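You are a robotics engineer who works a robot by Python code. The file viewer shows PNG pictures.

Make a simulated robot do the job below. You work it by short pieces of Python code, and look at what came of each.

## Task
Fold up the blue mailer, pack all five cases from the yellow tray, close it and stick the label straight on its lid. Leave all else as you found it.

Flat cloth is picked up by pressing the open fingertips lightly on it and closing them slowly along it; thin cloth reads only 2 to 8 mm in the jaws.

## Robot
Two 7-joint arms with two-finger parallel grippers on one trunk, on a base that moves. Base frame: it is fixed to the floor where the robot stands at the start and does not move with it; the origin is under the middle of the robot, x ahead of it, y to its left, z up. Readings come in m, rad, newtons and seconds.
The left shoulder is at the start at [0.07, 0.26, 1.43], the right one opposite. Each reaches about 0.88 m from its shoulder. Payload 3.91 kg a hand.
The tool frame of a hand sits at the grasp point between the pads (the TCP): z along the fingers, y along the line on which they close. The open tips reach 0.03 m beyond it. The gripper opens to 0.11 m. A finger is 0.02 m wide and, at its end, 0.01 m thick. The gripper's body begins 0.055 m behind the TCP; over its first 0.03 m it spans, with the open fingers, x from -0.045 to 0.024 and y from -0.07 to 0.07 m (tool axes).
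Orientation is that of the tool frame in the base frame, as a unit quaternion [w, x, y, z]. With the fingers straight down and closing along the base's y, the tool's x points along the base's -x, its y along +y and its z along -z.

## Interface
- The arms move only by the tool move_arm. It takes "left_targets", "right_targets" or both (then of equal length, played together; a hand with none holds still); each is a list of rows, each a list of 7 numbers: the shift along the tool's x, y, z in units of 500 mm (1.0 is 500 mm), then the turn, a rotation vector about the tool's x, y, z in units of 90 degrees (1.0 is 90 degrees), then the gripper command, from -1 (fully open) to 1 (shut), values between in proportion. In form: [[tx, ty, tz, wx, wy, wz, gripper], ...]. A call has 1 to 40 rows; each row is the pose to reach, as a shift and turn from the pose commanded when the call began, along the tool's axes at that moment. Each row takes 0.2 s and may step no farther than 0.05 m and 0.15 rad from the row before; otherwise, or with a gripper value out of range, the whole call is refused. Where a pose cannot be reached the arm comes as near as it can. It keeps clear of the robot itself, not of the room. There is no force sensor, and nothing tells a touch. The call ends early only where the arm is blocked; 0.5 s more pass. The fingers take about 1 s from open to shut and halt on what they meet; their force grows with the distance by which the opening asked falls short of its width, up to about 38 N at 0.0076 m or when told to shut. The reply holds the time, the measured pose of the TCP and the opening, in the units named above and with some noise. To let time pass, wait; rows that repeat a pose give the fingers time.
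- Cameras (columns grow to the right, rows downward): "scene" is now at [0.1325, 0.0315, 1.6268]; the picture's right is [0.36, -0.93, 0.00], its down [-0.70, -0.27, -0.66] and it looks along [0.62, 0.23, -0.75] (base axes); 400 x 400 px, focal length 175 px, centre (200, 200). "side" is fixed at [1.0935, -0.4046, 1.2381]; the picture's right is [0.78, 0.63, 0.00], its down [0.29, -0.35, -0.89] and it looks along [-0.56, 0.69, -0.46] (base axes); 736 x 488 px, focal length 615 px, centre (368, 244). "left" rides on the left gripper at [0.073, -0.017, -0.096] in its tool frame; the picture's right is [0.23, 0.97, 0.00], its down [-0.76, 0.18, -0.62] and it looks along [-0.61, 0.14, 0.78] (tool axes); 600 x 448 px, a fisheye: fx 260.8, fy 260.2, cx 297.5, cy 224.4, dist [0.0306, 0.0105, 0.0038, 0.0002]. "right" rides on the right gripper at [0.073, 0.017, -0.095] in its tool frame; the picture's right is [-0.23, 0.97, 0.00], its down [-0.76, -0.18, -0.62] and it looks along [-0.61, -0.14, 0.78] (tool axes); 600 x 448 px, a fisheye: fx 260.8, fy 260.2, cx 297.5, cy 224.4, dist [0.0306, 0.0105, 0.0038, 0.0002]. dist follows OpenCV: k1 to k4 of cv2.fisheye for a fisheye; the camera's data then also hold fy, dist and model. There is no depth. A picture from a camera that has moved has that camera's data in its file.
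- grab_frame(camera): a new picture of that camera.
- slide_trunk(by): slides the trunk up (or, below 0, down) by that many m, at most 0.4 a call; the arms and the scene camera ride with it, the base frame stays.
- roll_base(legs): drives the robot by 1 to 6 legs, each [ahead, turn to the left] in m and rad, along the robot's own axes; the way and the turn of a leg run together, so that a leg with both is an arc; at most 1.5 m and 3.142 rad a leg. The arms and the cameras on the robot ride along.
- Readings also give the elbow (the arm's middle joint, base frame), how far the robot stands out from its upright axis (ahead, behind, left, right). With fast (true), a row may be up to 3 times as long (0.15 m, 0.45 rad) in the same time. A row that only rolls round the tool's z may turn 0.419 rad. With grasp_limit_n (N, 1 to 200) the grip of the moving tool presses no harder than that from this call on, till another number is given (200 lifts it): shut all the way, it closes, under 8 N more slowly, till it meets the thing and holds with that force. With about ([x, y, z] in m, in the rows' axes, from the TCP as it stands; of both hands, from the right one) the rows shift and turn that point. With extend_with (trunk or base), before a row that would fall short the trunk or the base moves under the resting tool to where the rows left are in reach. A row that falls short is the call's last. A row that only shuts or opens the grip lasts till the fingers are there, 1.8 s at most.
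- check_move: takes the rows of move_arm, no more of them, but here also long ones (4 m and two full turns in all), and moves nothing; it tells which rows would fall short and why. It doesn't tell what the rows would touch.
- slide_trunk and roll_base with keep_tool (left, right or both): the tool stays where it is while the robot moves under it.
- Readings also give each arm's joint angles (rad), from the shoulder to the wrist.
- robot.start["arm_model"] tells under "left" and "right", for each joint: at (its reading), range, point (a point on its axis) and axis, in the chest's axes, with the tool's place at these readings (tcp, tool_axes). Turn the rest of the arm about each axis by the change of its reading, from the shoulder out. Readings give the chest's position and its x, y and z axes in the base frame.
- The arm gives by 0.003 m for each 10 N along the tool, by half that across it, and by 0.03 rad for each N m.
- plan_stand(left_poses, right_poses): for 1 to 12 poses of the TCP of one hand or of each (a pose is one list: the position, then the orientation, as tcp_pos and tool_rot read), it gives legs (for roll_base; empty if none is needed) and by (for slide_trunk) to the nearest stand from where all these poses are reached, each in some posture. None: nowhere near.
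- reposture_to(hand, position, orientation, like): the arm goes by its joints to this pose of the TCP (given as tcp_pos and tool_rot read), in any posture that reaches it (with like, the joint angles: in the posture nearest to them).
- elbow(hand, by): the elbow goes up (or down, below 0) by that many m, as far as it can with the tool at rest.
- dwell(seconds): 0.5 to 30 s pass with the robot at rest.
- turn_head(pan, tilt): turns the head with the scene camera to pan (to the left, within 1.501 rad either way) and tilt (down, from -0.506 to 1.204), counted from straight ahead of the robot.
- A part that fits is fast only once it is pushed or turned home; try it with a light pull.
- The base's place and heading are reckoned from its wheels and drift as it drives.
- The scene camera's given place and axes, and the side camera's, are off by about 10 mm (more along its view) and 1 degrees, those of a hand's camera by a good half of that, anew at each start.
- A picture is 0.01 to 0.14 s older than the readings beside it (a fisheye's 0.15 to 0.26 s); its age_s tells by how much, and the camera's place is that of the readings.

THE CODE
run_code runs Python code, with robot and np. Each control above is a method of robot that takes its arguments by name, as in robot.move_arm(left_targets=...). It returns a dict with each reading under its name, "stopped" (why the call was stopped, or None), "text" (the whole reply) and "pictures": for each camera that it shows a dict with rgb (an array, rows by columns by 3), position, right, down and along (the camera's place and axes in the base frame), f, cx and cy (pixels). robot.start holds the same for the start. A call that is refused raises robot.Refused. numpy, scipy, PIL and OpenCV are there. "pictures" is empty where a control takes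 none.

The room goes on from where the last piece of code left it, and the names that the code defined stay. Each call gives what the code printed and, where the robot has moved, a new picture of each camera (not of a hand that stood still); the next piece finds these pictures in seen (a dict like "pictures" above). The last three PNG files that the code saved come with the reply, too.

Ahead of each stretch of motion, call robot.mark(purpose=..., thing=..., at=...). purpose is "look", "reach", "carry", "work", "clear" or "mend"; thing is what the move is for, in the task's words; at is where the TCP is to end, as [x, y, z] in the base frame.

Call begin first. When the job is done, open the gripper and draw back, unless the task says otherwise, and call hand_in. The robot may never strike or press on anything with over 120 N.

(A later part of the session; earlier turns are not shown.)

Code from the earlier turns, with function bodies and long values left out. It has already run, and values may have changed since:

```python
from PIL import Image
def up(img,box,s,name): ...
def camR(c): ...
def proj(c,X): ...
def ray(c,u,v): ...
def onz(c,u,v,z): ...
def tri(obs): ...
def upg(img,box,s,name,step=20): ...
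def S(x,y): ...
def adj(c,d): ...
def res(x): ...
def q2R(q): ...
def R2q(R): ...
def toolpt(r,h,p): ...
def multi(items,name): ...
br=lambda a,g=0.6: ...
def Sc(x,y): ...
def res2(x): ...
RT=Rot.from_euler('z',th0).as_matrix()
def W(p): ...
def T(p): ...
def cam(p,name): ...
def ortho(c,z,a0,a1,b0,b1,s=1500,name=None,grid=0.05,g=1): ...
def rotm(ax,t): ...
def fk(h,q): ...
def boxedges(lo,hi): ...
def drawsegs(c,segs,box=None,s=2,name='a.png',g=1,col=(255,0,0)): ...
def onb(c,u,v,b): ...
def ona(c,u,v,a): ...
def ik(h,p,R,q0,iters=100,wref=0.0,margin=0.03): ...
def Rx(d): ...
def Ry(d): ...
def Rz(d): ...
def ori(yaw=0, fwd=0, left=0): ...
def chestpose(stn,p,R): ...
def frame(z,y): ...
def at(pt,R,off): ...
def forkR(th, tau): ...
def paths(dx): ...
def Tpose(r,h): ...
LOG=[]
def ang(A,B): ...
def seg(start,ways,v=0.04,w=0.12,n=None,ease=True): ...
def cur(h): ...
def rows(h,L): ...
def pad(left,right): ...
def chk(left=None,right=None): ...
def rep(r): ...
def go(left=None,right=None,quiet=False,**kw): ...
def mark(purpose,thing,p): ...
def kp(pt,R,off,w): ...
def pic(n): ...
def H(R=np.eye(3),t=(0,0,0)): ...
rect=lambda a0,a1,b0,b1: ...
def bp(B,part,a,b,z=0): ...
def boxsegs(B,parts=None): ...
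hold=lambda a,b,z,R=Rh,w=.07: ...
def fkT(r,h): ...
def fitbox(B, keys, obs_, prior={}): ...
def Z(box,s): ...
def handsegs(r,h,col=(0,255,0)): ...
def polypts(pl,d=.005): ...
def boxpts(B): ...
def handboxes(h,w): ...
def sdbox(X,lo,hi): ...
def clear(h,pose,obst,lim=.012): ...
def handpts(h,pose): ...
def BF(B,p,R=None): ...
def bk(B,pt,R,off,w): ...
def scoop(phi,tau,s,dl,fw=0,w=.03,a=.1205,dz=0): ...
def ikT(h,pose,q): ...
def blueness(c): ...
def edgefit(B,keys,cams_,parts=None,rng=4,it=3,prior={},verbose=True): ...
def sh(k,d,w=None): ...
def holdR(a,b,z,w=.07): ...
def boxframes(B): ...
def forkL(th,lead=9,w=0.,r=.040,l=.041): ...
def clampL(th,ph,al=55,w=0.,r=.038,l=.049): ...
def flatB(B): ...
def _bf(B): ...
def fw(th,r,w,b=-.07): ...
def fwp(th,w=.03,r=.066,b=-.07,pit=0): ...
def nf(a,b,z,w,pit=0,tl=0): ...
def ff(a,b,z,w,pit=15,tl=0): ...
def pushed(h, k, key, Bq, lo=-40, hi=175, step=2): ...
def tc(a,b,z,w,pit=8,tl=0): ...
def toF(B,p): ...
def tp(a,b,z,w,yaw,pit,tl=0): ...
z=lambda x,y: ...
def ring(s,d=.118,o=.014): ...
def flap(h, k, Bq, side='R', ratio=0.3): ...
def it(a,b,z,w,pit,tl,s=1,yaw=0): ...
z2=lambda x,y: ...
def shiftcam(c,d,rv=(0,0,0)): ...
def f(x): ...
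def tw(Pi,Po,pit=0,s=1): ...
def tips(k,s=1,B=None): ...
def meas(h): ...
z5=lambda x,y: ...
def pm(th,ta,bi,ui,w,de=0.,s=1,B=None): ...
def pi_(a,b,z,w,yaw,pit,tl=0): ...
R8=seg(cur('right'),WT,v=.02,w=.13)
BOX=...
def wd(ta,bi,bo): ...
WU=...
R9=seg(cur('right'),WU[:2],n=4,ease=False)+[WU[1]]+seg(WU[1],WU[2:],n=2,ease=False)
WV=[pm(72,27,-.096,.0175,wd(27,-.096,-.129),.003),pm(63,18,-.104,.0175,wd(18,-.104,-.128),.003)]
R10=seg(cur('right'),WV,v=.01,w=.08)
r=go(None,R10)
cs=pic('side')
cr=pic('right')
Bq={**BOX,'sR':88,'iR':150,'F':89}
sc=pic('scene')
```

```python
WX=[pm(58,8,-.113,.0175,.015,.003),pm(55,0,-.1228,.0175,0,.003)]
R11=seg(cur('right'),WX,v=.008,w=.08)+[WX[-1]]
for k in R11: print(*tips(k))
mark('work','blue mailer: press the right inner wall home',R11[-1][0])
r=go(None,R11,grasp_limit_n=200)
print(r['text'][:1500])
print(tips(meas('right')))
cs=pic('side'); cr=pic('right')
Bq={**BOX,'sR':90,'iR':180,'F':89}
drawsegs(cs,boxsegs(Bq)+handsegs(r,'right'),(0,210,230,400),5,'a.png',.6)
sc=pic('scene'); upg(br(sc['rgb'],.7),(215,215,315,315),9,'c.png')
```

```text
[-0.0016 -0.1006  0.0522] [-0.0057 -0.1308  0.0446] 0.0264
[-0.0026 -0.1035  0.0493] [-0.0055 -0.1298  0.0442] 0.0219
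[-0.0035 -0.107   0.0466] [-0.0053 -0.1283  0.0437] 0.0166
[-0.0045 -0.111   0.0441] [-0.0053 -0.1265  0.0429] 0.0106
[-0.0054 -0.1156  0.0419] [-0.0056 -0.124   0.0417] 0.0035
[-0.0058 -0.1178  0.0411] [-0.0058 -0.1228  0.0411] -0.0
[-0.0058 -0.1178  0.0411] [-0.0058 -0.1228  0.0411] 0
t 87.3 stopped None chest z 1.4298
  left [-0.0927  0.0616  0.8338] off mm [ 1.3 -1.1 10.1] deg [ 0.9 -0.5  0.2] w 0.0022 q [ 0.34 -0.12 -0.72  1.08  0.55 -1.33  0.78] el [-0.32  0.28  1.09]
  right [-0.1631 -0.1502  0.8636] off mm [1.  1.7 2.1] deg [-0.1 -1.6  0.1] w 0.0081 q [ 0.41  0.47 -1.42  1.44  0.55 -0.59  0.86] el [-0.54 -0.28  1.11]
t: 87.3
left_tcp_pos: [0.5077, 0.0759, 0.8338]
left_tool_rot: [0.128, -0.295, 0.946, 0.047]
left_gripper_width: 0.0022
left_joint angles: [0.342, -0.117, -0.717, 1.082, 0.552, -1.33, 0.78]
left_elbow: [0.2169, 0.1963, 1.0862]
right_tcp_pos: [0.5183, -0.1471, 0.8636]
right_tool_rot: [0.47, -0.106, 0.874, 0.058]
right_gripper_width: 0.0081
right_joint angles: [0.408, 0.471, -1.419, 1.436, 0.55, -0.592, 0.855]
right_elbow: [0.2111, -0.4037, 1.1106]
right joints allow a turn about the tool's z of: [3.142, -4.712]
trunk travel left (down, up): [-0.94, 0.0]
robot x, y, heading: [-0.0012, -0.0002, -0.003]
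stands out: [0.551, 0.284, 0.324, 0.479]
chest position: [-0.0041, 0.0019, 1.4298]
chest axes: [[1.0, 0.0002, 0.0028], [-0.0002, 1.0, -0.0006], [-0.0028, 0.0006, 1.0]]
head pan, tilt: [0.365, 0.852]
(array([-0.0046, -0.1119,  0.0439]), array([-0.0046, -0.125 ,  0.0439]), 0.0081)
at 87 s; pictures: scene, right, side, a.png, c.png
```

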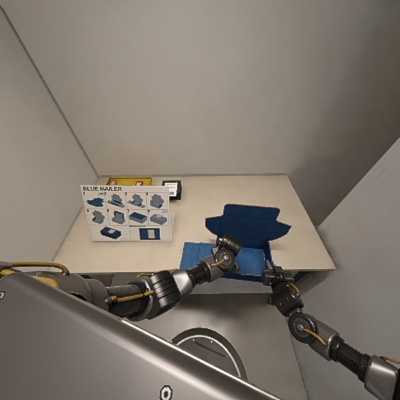

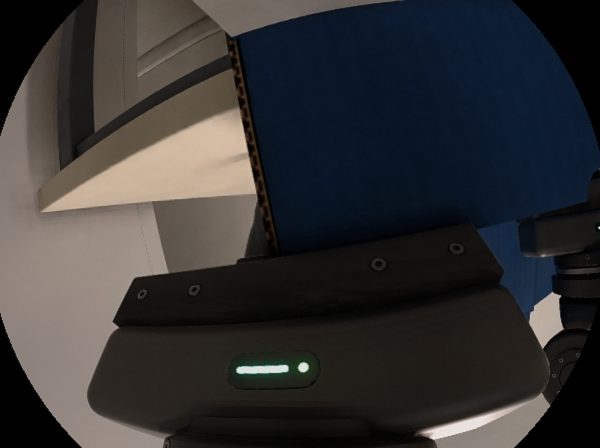

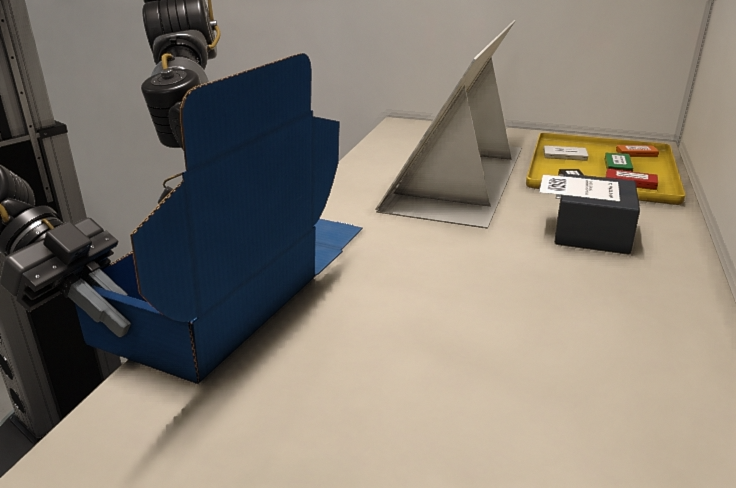

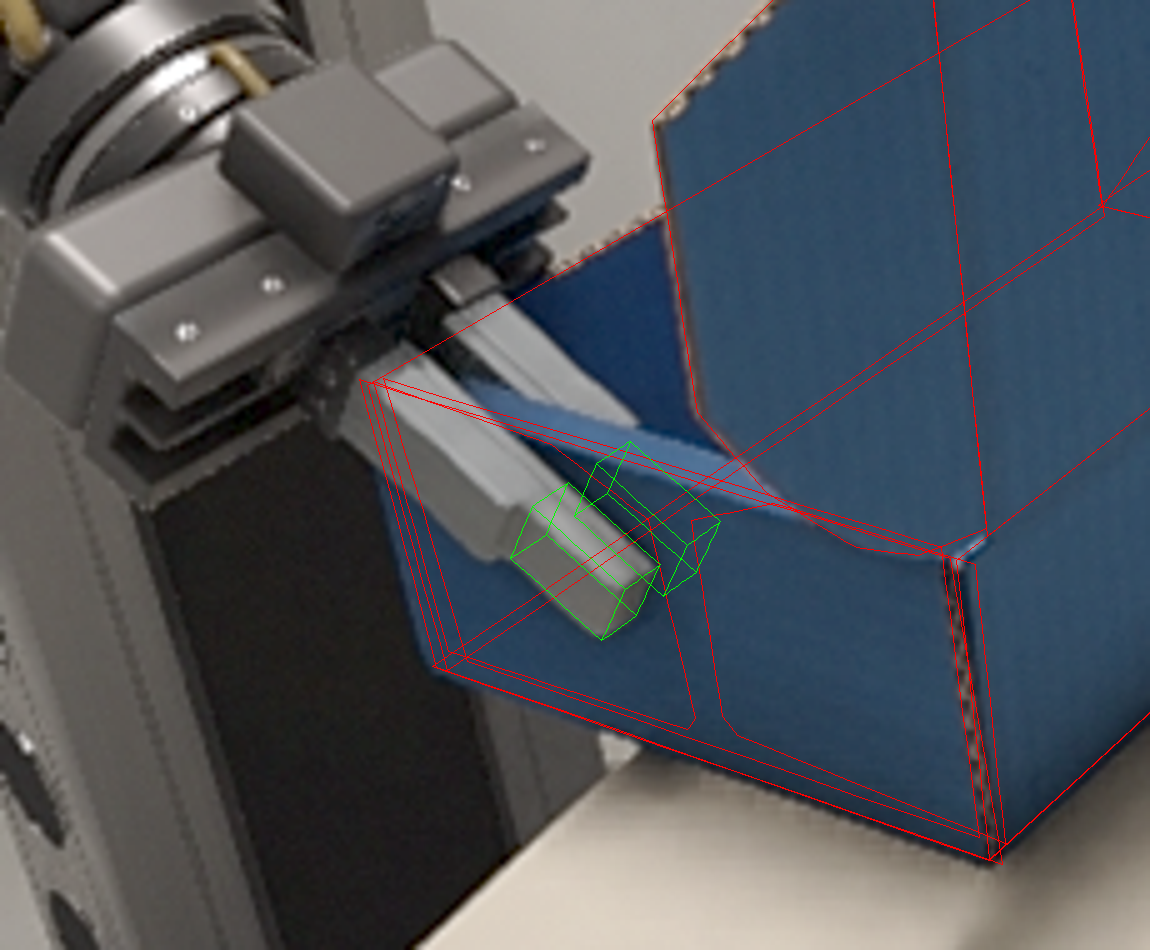

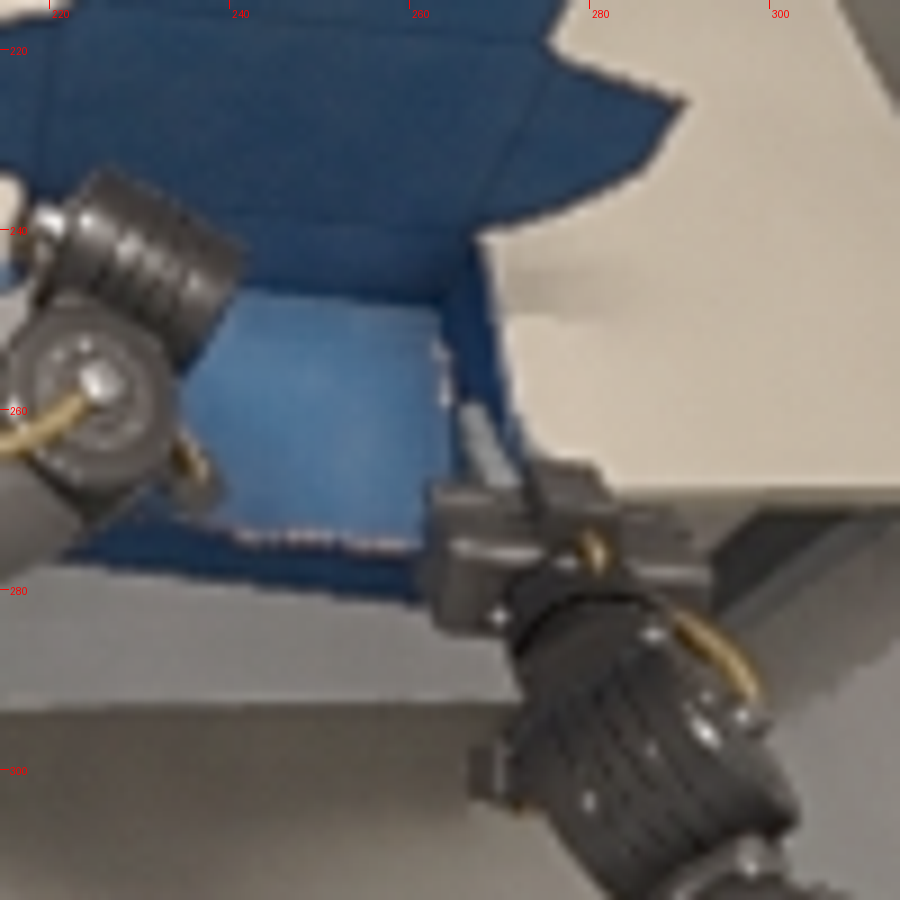

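```python
def pe(a,b,z,w,th,B=None): return bk(B or BOX,[a,b,z],ori(0,th),[.021,0,-.055],w)   # palm's lower edge
k0=cur('right'); print(toF(BOX,k0[0]+k0[1]@[.021,0,-.055]))
WY=[pe(-.082,-.1215,.081,.0125,50),pe(-.066,-.1212,.087,.0125,40),pe(-.052,-.1212,.084,.0125,30)]
R12=[(k0[0],k0[1],.0125)]+seg((k0[0],k0[1],.0125),WY,v=.012,w=.12)
R12+=[pe(-.052,-.1215,.079,.009,30),pe(-.052,-.1215,.0745,.009,30),pe(-.052,-.1215,.0745,.009,30)]
for k in R12: print(*tips(k),clear('right',k,{'F':boxpts({**BOX,'F':89})['F'],'fl':boxpts(BOX)['floor']},.008))
mark('work','blue mailer: press the right wall down until the tabs click',R12[-1][0])
r=go(None,R12)
print([l for l in r['text'].split('\n') if 'click' in l.lower() or 'hear' in l.lower()], [k for k in r if k not in LOG[-2][0]])
print(tips(meas('right')));k=meas('right');print(toF(BOX,k[0]+k[1]@[.021,0,-.055]))
cs=pic('side'); cr=pic('right')
Bq={**BOX,'sR':90,'iR':180,'F':89}
drawsegs(cs,boxsegs(Bq),(0,210,230,400),5,'a.png',.6)
sc=pic('scene'); upg(br(sc['rgb'],.7),(215,215,315,315),9,'c.png')
Image.fromarray(br(cr['rgb'],.6)).resize((1200,896),Image.BICUBIC).save('b.png')
```

```text
[-0.0875 -0.1228  0.0726]
[-0.0058 -0.1116  0.0411] [-0.0058 -0.129   0.0411] 0.0125 ['F:body 3', 'F:F+ 5', 'F:F- 7']
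[-0.0043 -0.1105  0.0426] [-0.0043 -0.128   0.0426] 0.0125 ['F:body 4']
[ 0.0004 -0.11    0.0397] [ 0.0004 -0.1275  0.0397] 0.0125 []
[ 0.0052 -0.1099  0.0345] [ 0.0052 -0.1274  0.0345] 0.0125 []
[ 0.008  -0.1099  0.0258] [ 0.008  -0.1274  0.0258] 0.0125 []
[ 0.0087 -0.11    0.0209] [ 0.0087 -0.1274  0.0209] 0.0125 []
[ 0.0087 -0.112   0.0159] [ 0.0087 -0.126   0.0159] 0.009 []
[ 0.0087 -0.112   0.0114] [ 0.0087 -0.126   0.0114] 0.009 ['fl:f+ 8', 'fl:f- 8']
[ 0.0087 -0.112   0.0114] [ 0.0087 -0.126   0.0114] 0.009 ['fl:f+ 8', 'fl:f- 8']
t 89.7 stopped None chest z 1.4315
  left [-0.0926  0.061   0.8338] off mm [ 1.4 -1.7 10.1] deg [ 0.7 -0.2  0.4] w 0.0024 q [ 0.34 -0.12 -0.71  1.07  0.55 -1.32  0.78] el [-0.32  0.28  1.09]
  right [-0.1405 -0.1537  0.8466] off mm [-0.4 -0.   6. ] deg [-0.1  0.3 -0.1] w 0.0102 q [ 0.52  0.39 -1.1   1.34 -0.37 -0.86  1.23] el [-0.48 -0.27  1.12]
[] []
(array([ 0.0082, -0.1115,  0.0173]), array([ 0.0082, -0.1267,  0.0174]), 0.0102)
[-0.0522 -0.1215  0.0807]
at 90 s; pictures: scene, right, side, a.png, c.png, b.png
```

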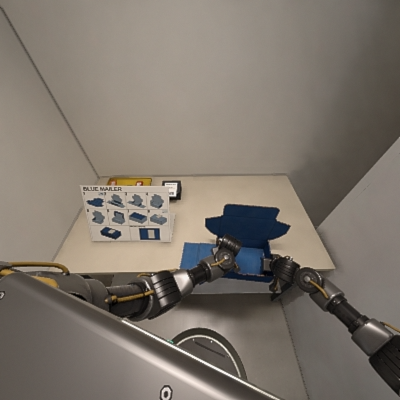

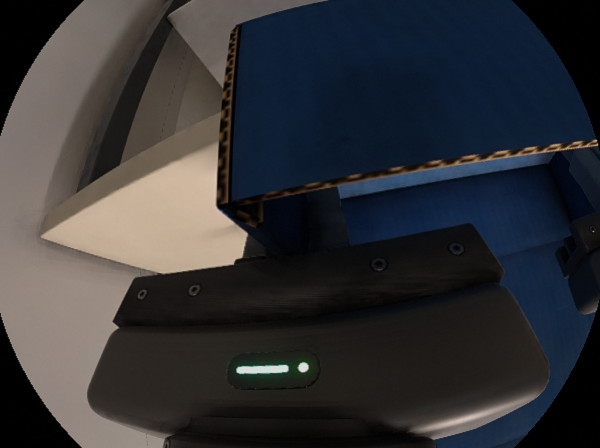

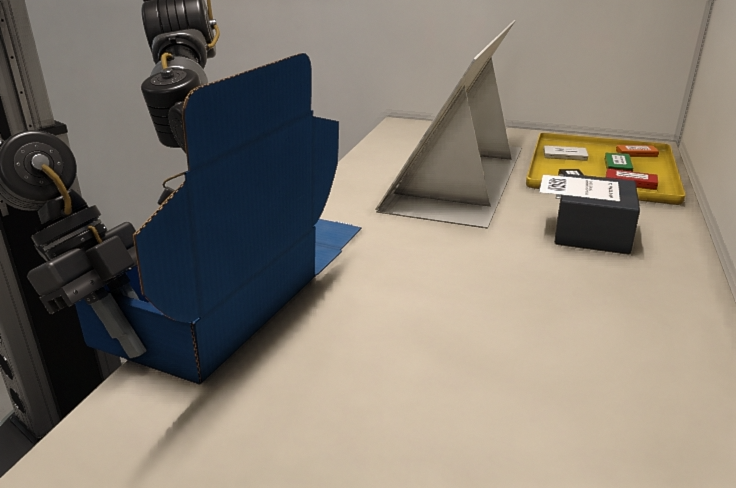

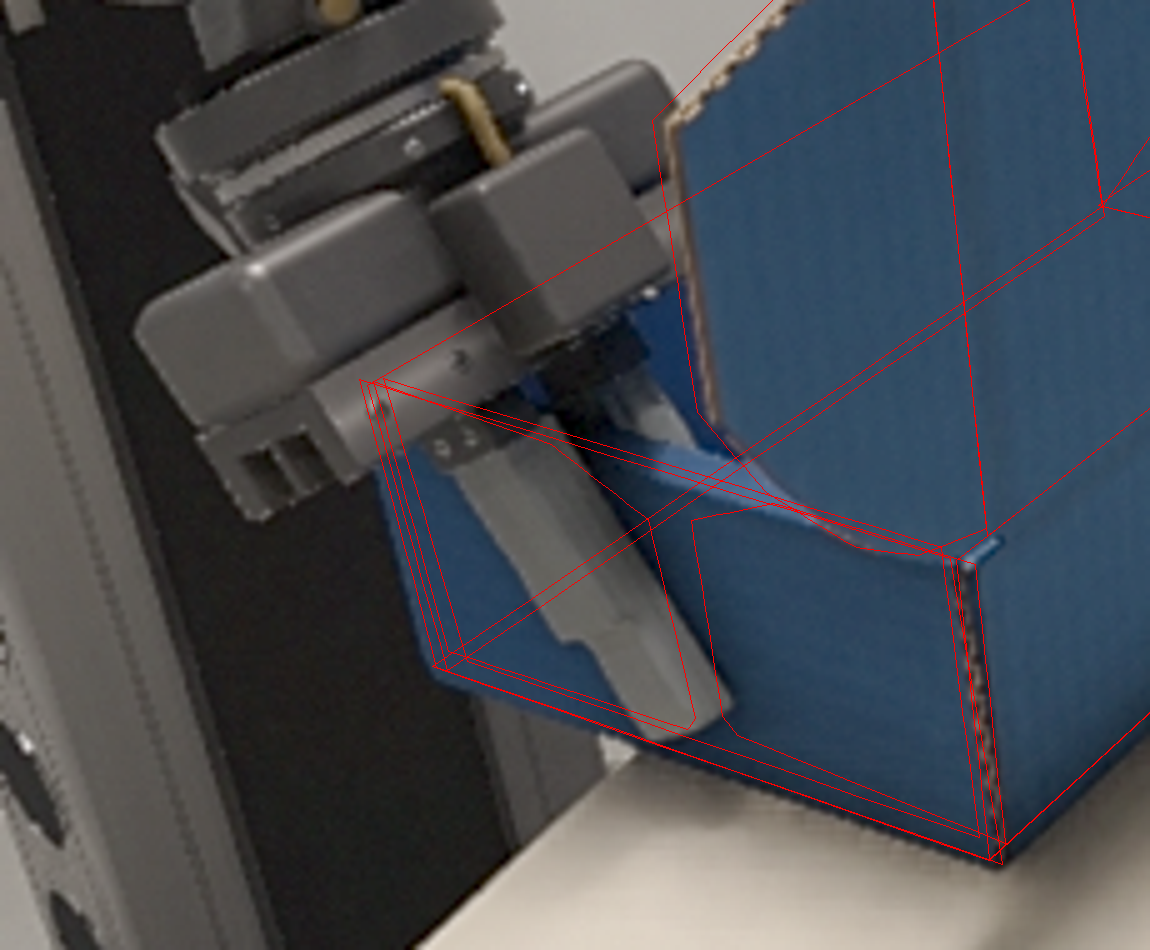

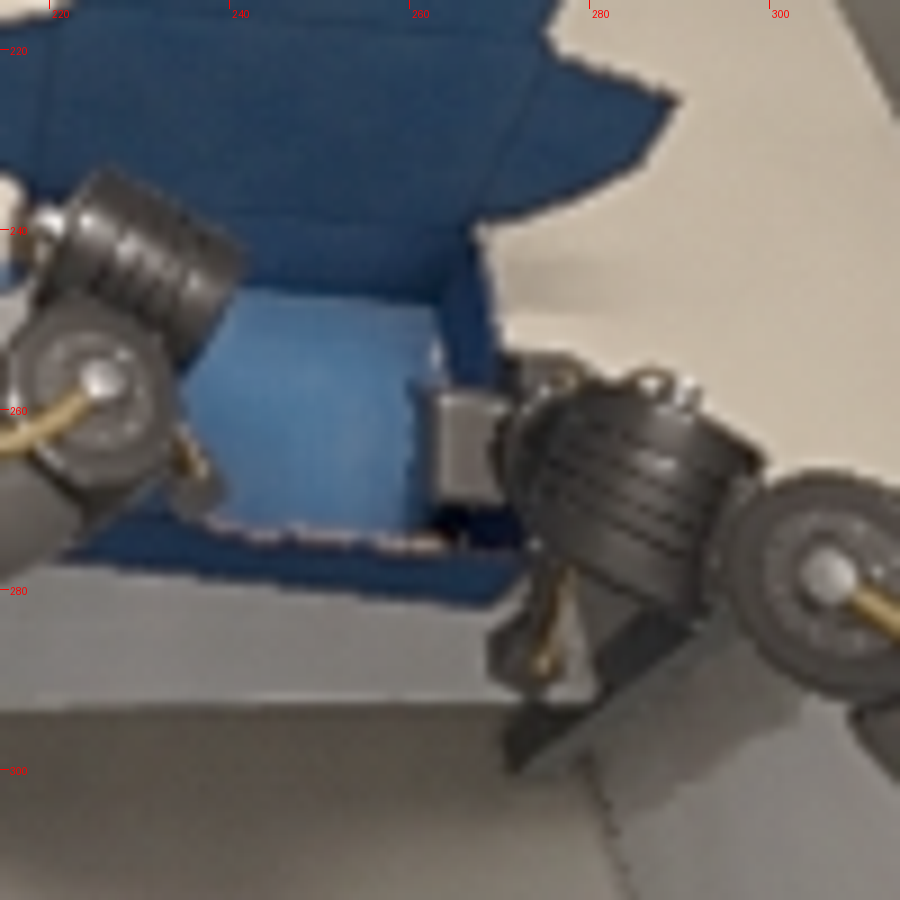

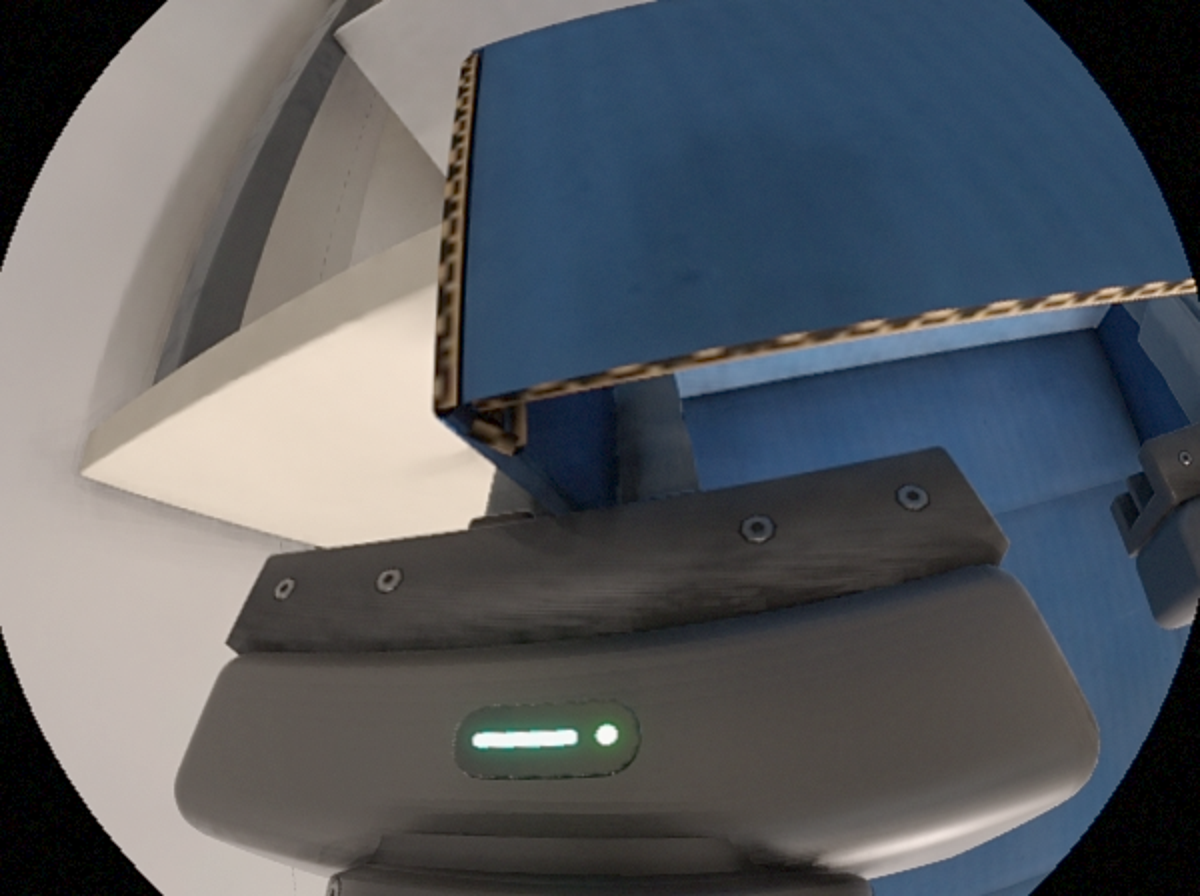

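```python
k0=cur('right'); k1=(k0[0],k0[1],0.)
r=go(None,[k1,k1])
print(r['text'][-600:])
k=meas('right');print(toF(BOX,k[0]+k[1]@[.021,0,-.055]))
cr0=cr; cs=pic('side'); cr=pic('right')
im=np.hstack([br(c['rgb'],.5)[150:280,190:330] for c in(cr0,cr)]);Image.fromarray(im).resize((1400,650),Image.BICUBIC).save('b.png')
sc=pic('scene'); upg(br(sc['rgb'],.7),(235,225,295,285),14,'c.png')
```

```text
t 90.6 stopped None chest z 1.4314
  left [-0.0926  0.061   0.8338] off mm [ 1.4 -1.7 10.1] deg [ 0.7 -0.2  0.4] w 0.0024 q [ 0.34 -0.12 -0.71  1.07  0.55 -1.32  0.78] el [-0.32  0.27  1.09]
  right [-0.1407 -0.1541  0.8461] off mm [-0.6 -0.4  5.5] deg [0.  0.5 0.3] w 0.0087 q [ 0.52  0.38 -1.09  1.34 -0.38 -0.85  1.23] el [-0.48 -0.27  1.12]
2183, 0.1916, 1.0879]
right_tcp_pos: [0.5406, -0.1426, 0.8461]
right_tool_rot: [0.253, -0.119, 0.96, 0.031]
right_gripper_width: 0.0087
right_joint angles: [0.524, 0.384, -1.093, 1.335, -0.38, -0.853, 1.225]
right_elbow: [0.2635, -0.3751, 1.124]
right joints allow a turn about the tool's z of: [2.618, -5.411]
trunk travel left (down, up): [-0.94, 0.0]
robot x, y, heading: [-0.0012, -0.0002, -0.003]
stands out: [0.567, 0.284, 0.324, 0.459]
chest position: [-0.0038, 0.0009, 1.4314]
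chest axes: [[1.0, -0.0001, 0.0032], [0.0001, 1.0, -0.0001], [-0.0032, 0.0001, 1.0]]
head pan, tilt: [0.365, 0.852]
[-0.0523 -0.1222  0.0804]
at 91 s; pictures: scene, side, b.png, c.png
```

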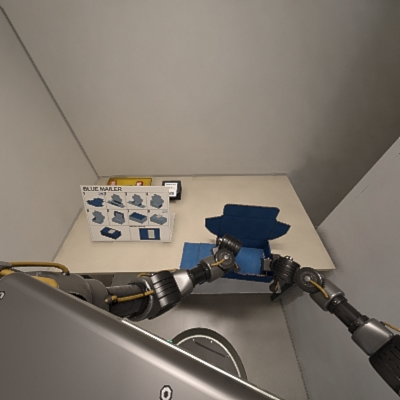

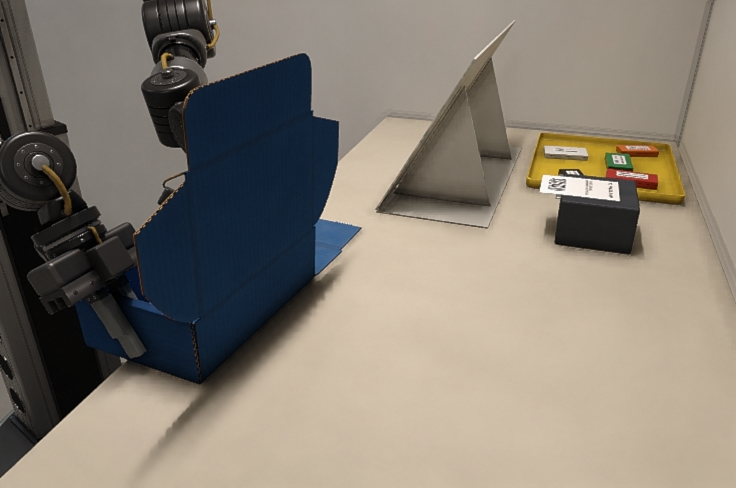

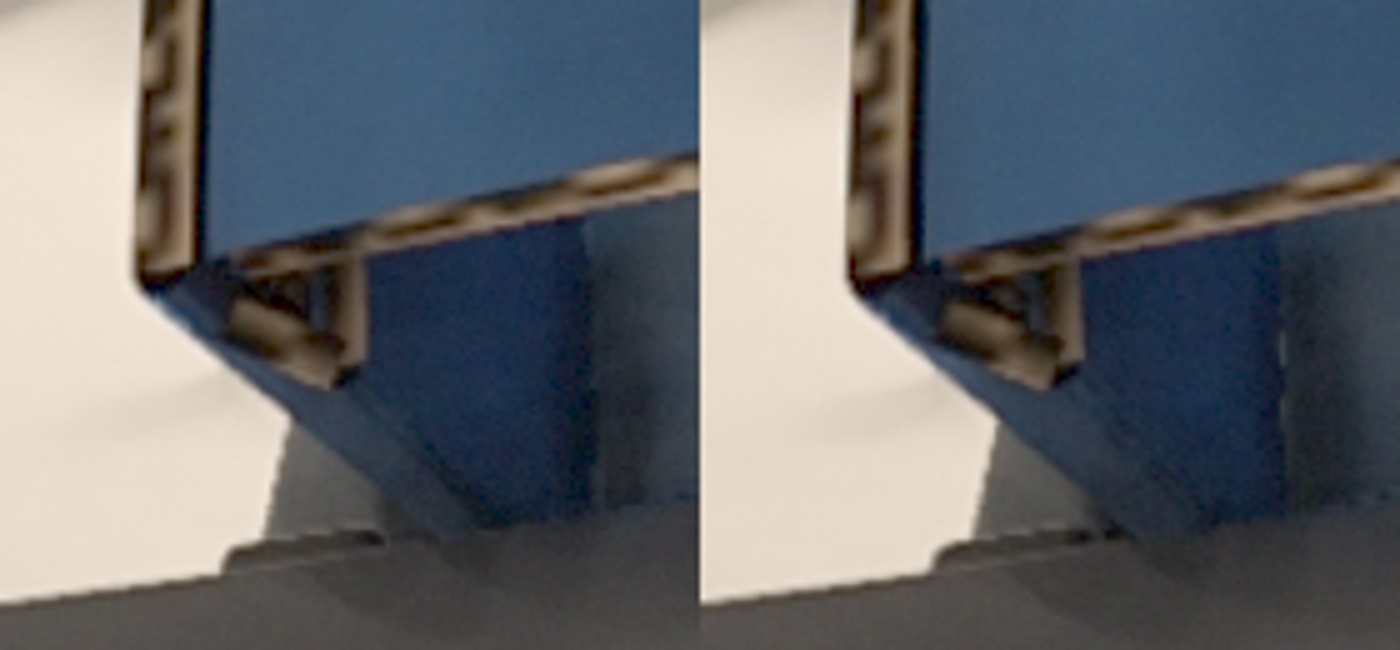

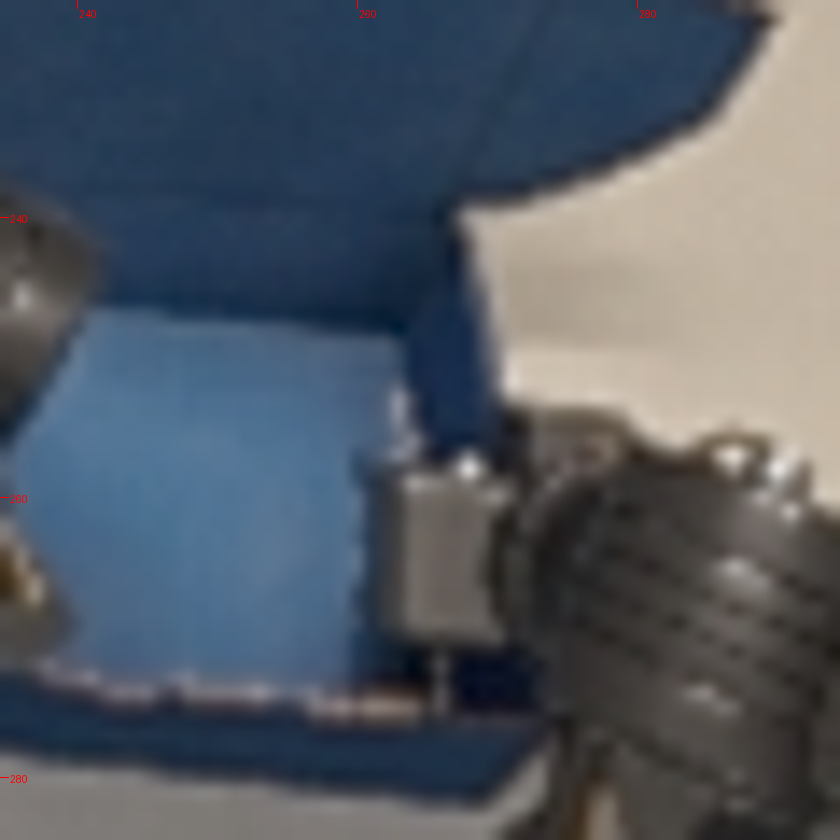

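```python
k0=cur('right')
R13=[(k0[0],k0[1],.0072),sh(k0,[0,0,-.0035],.0072),sh(k0,[0,0,-.007],.0072),sh(k0,[0,0,-.007],.0072)]
r=go(None,R13)
print(r['text'][:200])
k=meas('right');print(toF(BOX,k[0]+k[1]@[.021,0,-.055]))
cr0=cr; cs=pic('side'); cr=pic('right')
im=np.hstack([br(c['rgb'],.5)[150:280,190:330] for c in(cr0,cr)]);Image.fromarray(im).resize((1400,650),Image.BICUBIC).save('b.png')
sc=pic('scene'); upg(br(sc['rgb'],.7),(235,225,295,285),14,'c.png')
```

```text
t 91.6 stopped None chest z 1.4308
  left [-0.0927  0.0611  0.8339] off mm [ 1.3 -1.7 10.2] deg [ 0.7 -0.2  0.4] w 0.0024 q [ 0.35 -0.12 -0.71  1.07  0.55 -1.32  0.78] el [-0.32  0.28  1.09]
  right [-0.1404 -0.1543  0.8445] off mm [-0.3 -0.6 10.9] deg [0.  0.5 0.3] w 0.0096 q [ 0.52  0.38 -1.09  1.32 -0.38 -0.85  1.22] el [-0.48 -0.27  1.13]
t: 91.6
left_tcp_pos: [0.5079, 0.0754, 0.8339]
left_tool_rot: [0.126, -0.297, 0.945, 0.045]
left_gripper_width: 0.0024
left_joint angles: [0.346, -0.122, -0.709, 1.068, 0.546, -1.321, 0.784]
left_elbo
[-0.0519 -0.1223  0.0788]
at 92 s; pictures: scene, side, b.png, c.png
```

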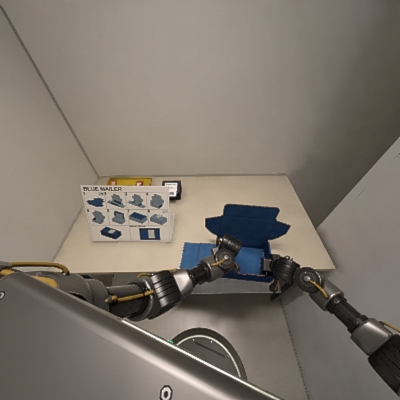

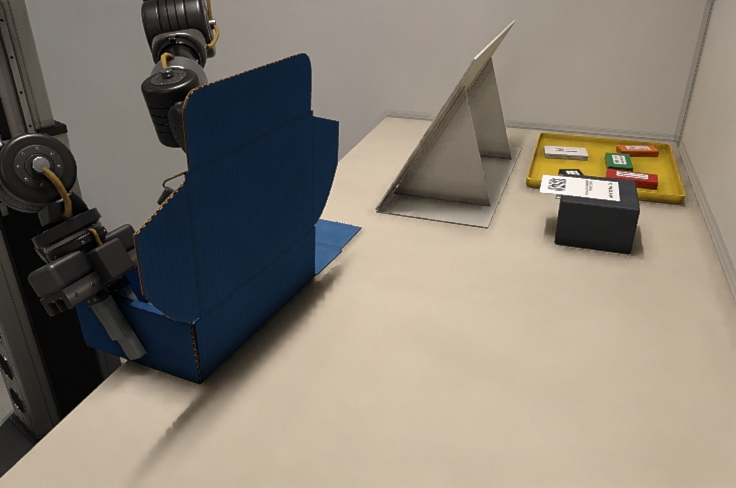

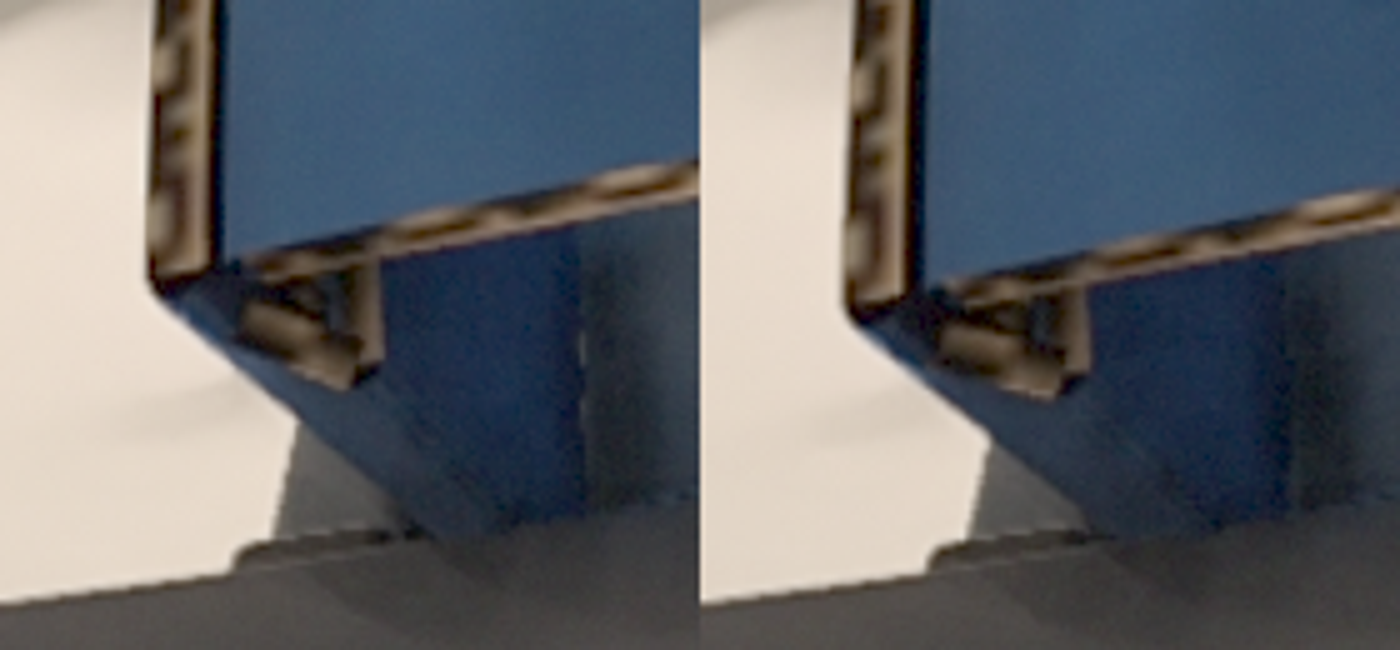

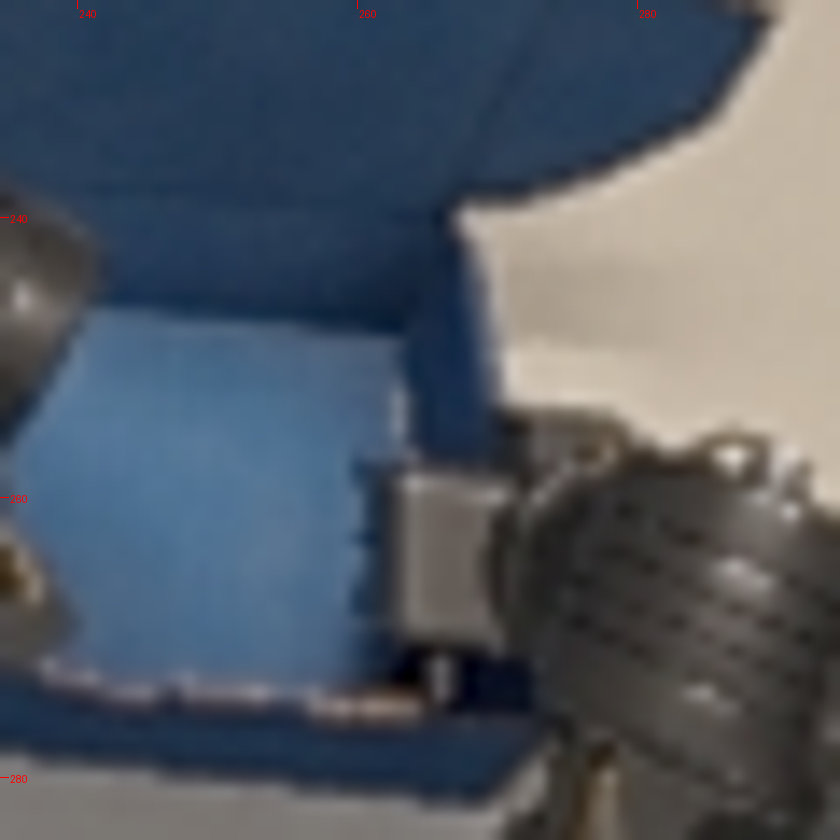

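```python
BOX=edgefit({**BOX,'sR':90,'iR':180,'F':88},['a','b','yaw','B','lid'],[cs],parts=['B','lid','tuck','wL','wR','sL','iL','floor'])
def onF(c,uv,ax,val,B=None):
    B=B or BOX;d=ray(c,*uv) if ray.__code__.co_argcount==3 else ray(c,uv)
    if isinstance(d,tuple): d=d[1]
    o=toF(B,T(np.array(c['position'])));d=boxframes(B)['floor'][:3,:3].T@RT.T@np.array(d).ravel()
    return np.round(o+d*(val-o[ax])/d[ax],4)
upg(br(cr['rgb'],.45),(205,185,285,245),14,'b.png',10)
cl=pic('left');upg(br(cl['rgb'],.7),(370,70,500,170),9,'c.png',10)
```

```text
{'a': -0.1173, 'b': -0.0348, 'yaw': -6.6509, 'B': 86.5404, 'lid': -0.3486} n 165 med 0.16
at 93 s; pictures: b.png, c.png
```

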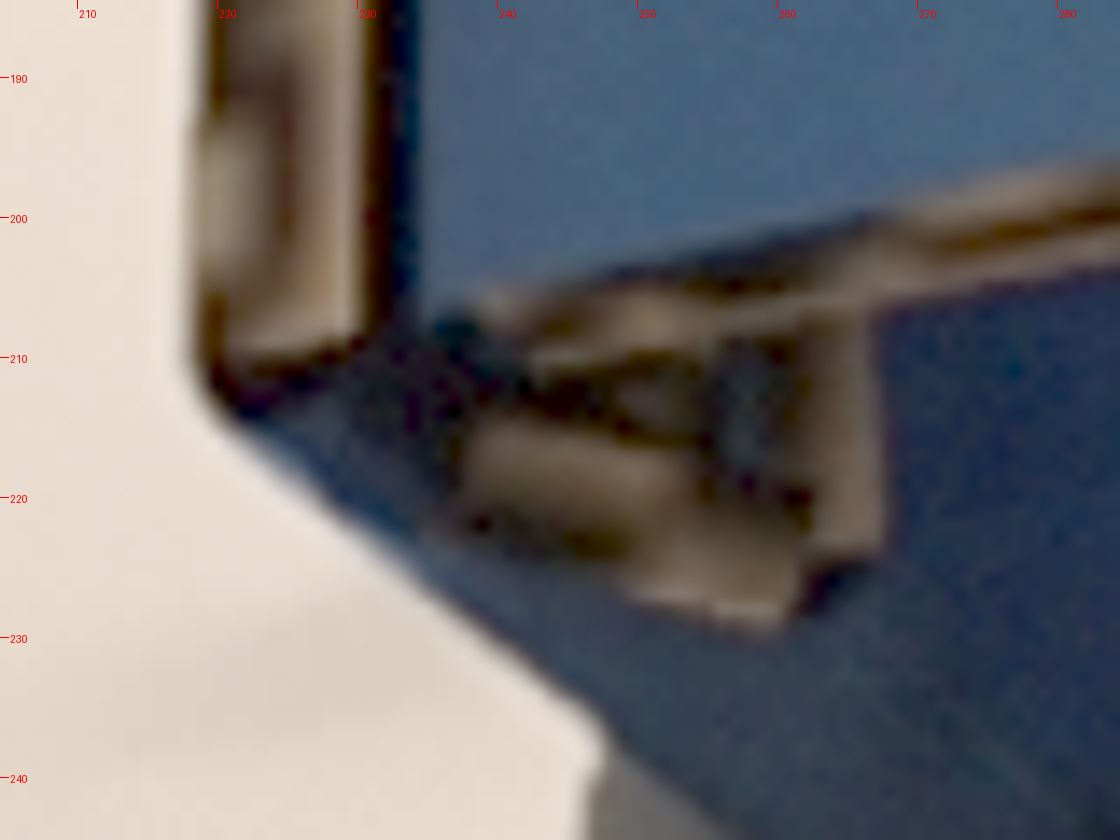

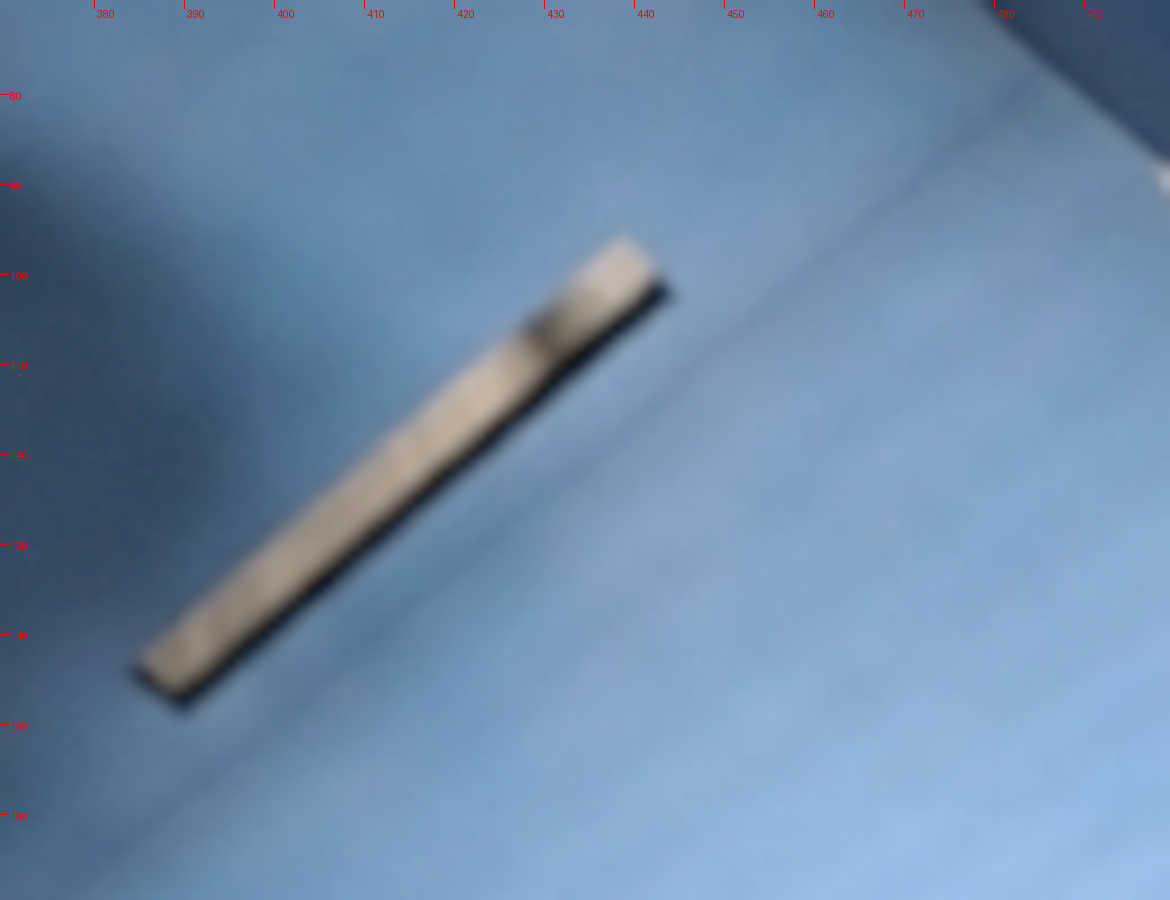

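```python
for n,uv,a in(('outer top out',(218,212),-.083),('outer top in',(230.5,209),-.083),('front top out',(236,205.5),-.0855),('front top out2',(280,196.5),-.0855),('strip o0',(236,222.5),-.0785),('strip o1',(260,229.5),-.0785),('strip u0',(239,214),-.0785),('inner top in',(267.5,223.5),-.0785),('inner in low',(266.5,207),-.0785),('inner out',(255.5,210),-.0785)):
    print(n,onF(cr,uv,0,a))
for n,uv in(('slot in',(439,95.3)),('slot out',(444.5,102)),('slot in',(383.5,144)),('slot out',(389.5,149)),('crease',(450,107.5)),('crease',(400,148))): print(n,onF(cl,uv,2,0))
```

```text
outer top out [-0.083  -0.1235  0.0767]
outer top in [-0.083  -0.121   0.0767]
front top out [-0.0855 -0.1187  0.0777]
front top out2 [-0.0855 -0.1111  0.0777]
strip o0 [-0.0785 -0.122   0.0773]
strip o1 [-0.0785 -0.1171  0.0797]
strip u0 [-0.0785 -0.1213  0.0757]
inner top in [-0.0785 -0.1156  0.0788]
inner in low [-0.0785 -0.1156  0.0754]
inner out [-0.0785 -0.1178  0.0755]
slot in [-0.0618  0.12    0.    ]
slot out [-0.0616  0.1245  0.    ]
slot in [-0.0276  0.1198  0.    ]
slot out [-0.0274  0.1242  0.    ]
crease [-0.0617  0.1287  0.    ]
crease [-0.0312  0.1278  0.    ]
at 93 s; pictures: none, as the robot has not moved
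```

```python
k0=cur('right')
R14=[sh(k0,[0,0,-.002],.003),sh(k0,[0,0,-.005],.003),sh(k0,[0,0,-.005],.003),sh(k0,[0,0,-.005],.003)]
r=go(None,R14)
k=meas('right');print(toF(BOX,k[0]+k[1]@[.021,0,-.055]))
cr0=cr; cs=pic('side'); cr=pic('right')
im=np.hstack([br(c['rgb'],.5)[170:260,200:300] for c in(cr0,cr)]);Image.fromarray(im).resize((1400,630),Image.BICUBIC).save('b.png')
sc=pic('scene'); upg(br(sc['rgb'],.7),(235,225,295,285),14,'c.png')
```

```text
t 93.5 stopped None chest z 1.4318
  left [-0.0927  0.0612  0.8339] off mm [ 1.3 -1.5 10.2] deg [ 0.7 -0.2  0.4] w 0.0024 q [ 0.35 -0.12 -0.71  1.07  0.55 -1.32  0.78] el [-0.32  0.27  1.09]
  right [-0.1397 -0.1542  0.8446] off mm [ 0.4 -0.5 16. ] deg [0.2 0.6 0.3] w 0.0087 q [ 0.52  0.38 -1.09  1.31 -0.38 -0.84  1.22] el [-0.48 -0.27  1.12]
[-0.0537 -0.121   0.079 ]
at 94 s; pictures: scene, side, b.png, c.png
```

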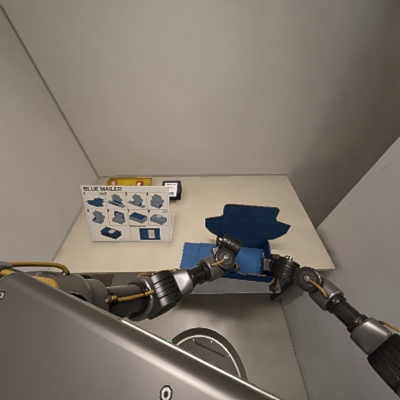

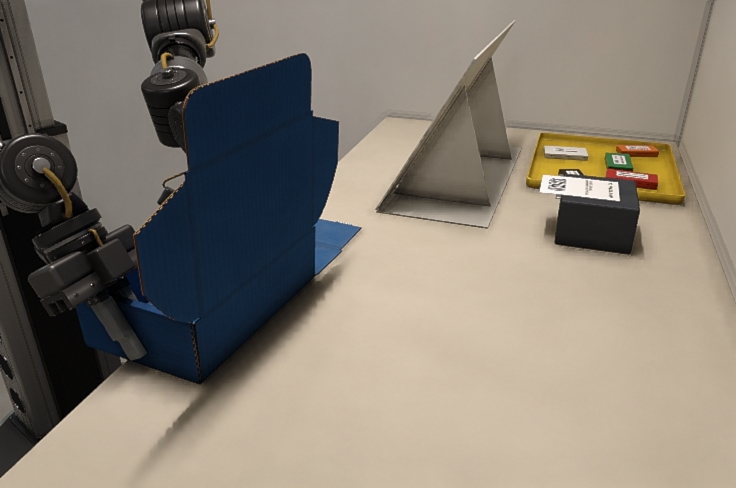

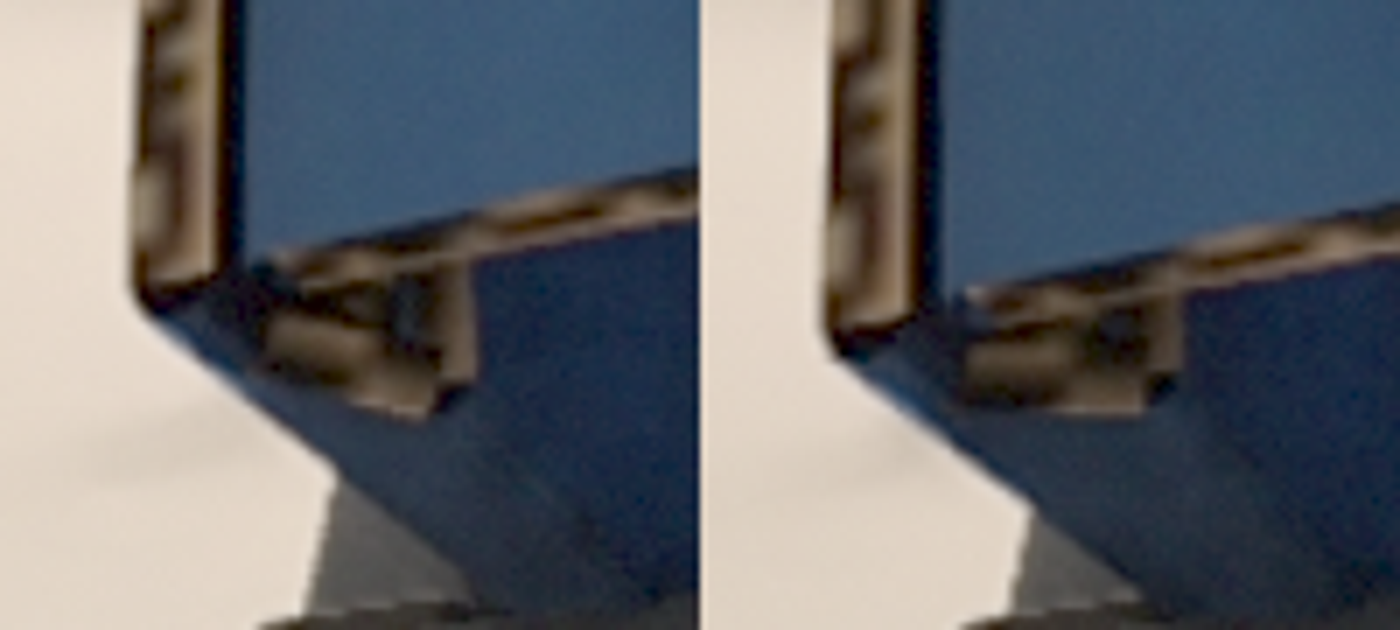

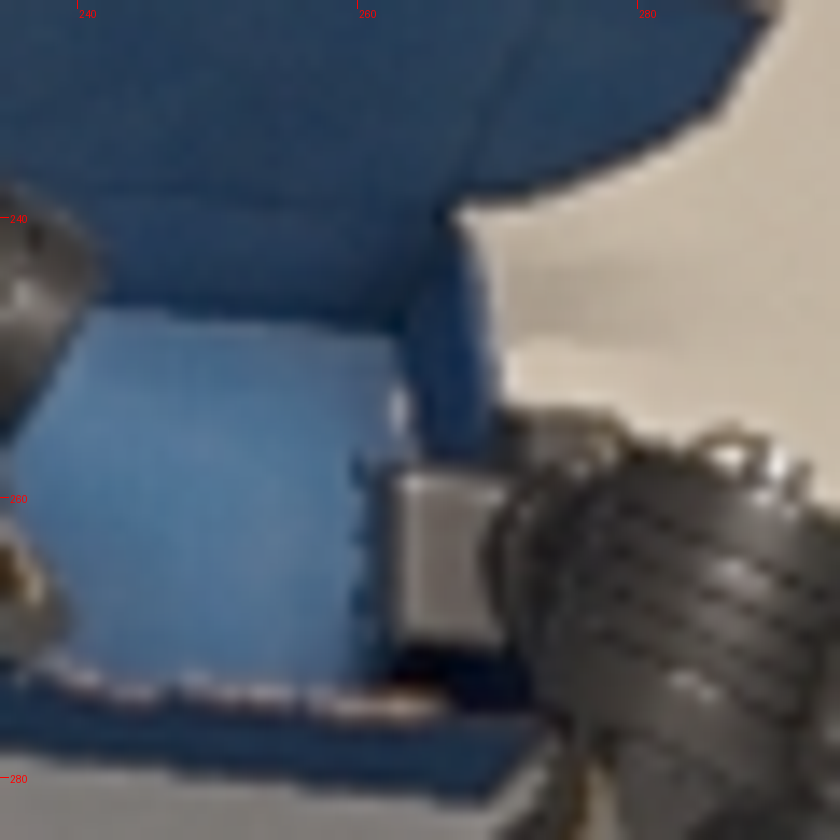

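```python
k0=cur('right'); k1=(k0[0],k0[1],.018)
r=go(None,[k1,k1])
k=meas('right');print(toF(BOX,k[0]+k[1]@[.021,0,-.055]))
cr0=cr; cs=pic('side'); cr=pic('right')
im=np.hstack([br(c['rgb'],.5)[170:260,200:340] for c in(cr0,cr)]);Image.fromarray(im).resize((1400,450),Image.BICUBIC).save('b.png')
scs=np.mean([pic('scene')['rgb'] for _ in range(3)],0).astype(np.uint8); upg(br(scs,.7),(235,225,295,285),14,'c.png')
```

```text
t 94.3 stopped None chest z 1.4317
  left [-0.0927  0.0612  0.8339] off mm [ 1.3 -1.5 10.2] deg [ 0.7 -0.2  0.4] w 0.0024 q [ 0.35 -0.12 -0.71  1.07  0.55 -1.32  0.78] el [-0.32  0.27  1.09]
  right [-0.1407 -0.1528  0.8408] off mm [-0.6  0.9 12.2] deg [ 0.   1.7 -0. ] w 0.0178 q [ 0.52  0.37 -1.08  1.3  -0.4  -0.85  1.23] el [-0.48 -0.27  1.12]
[-0.0541 -0.1193  0.076 ]
at 94 s; pictures: scene, right, side, b.png, c.png
```

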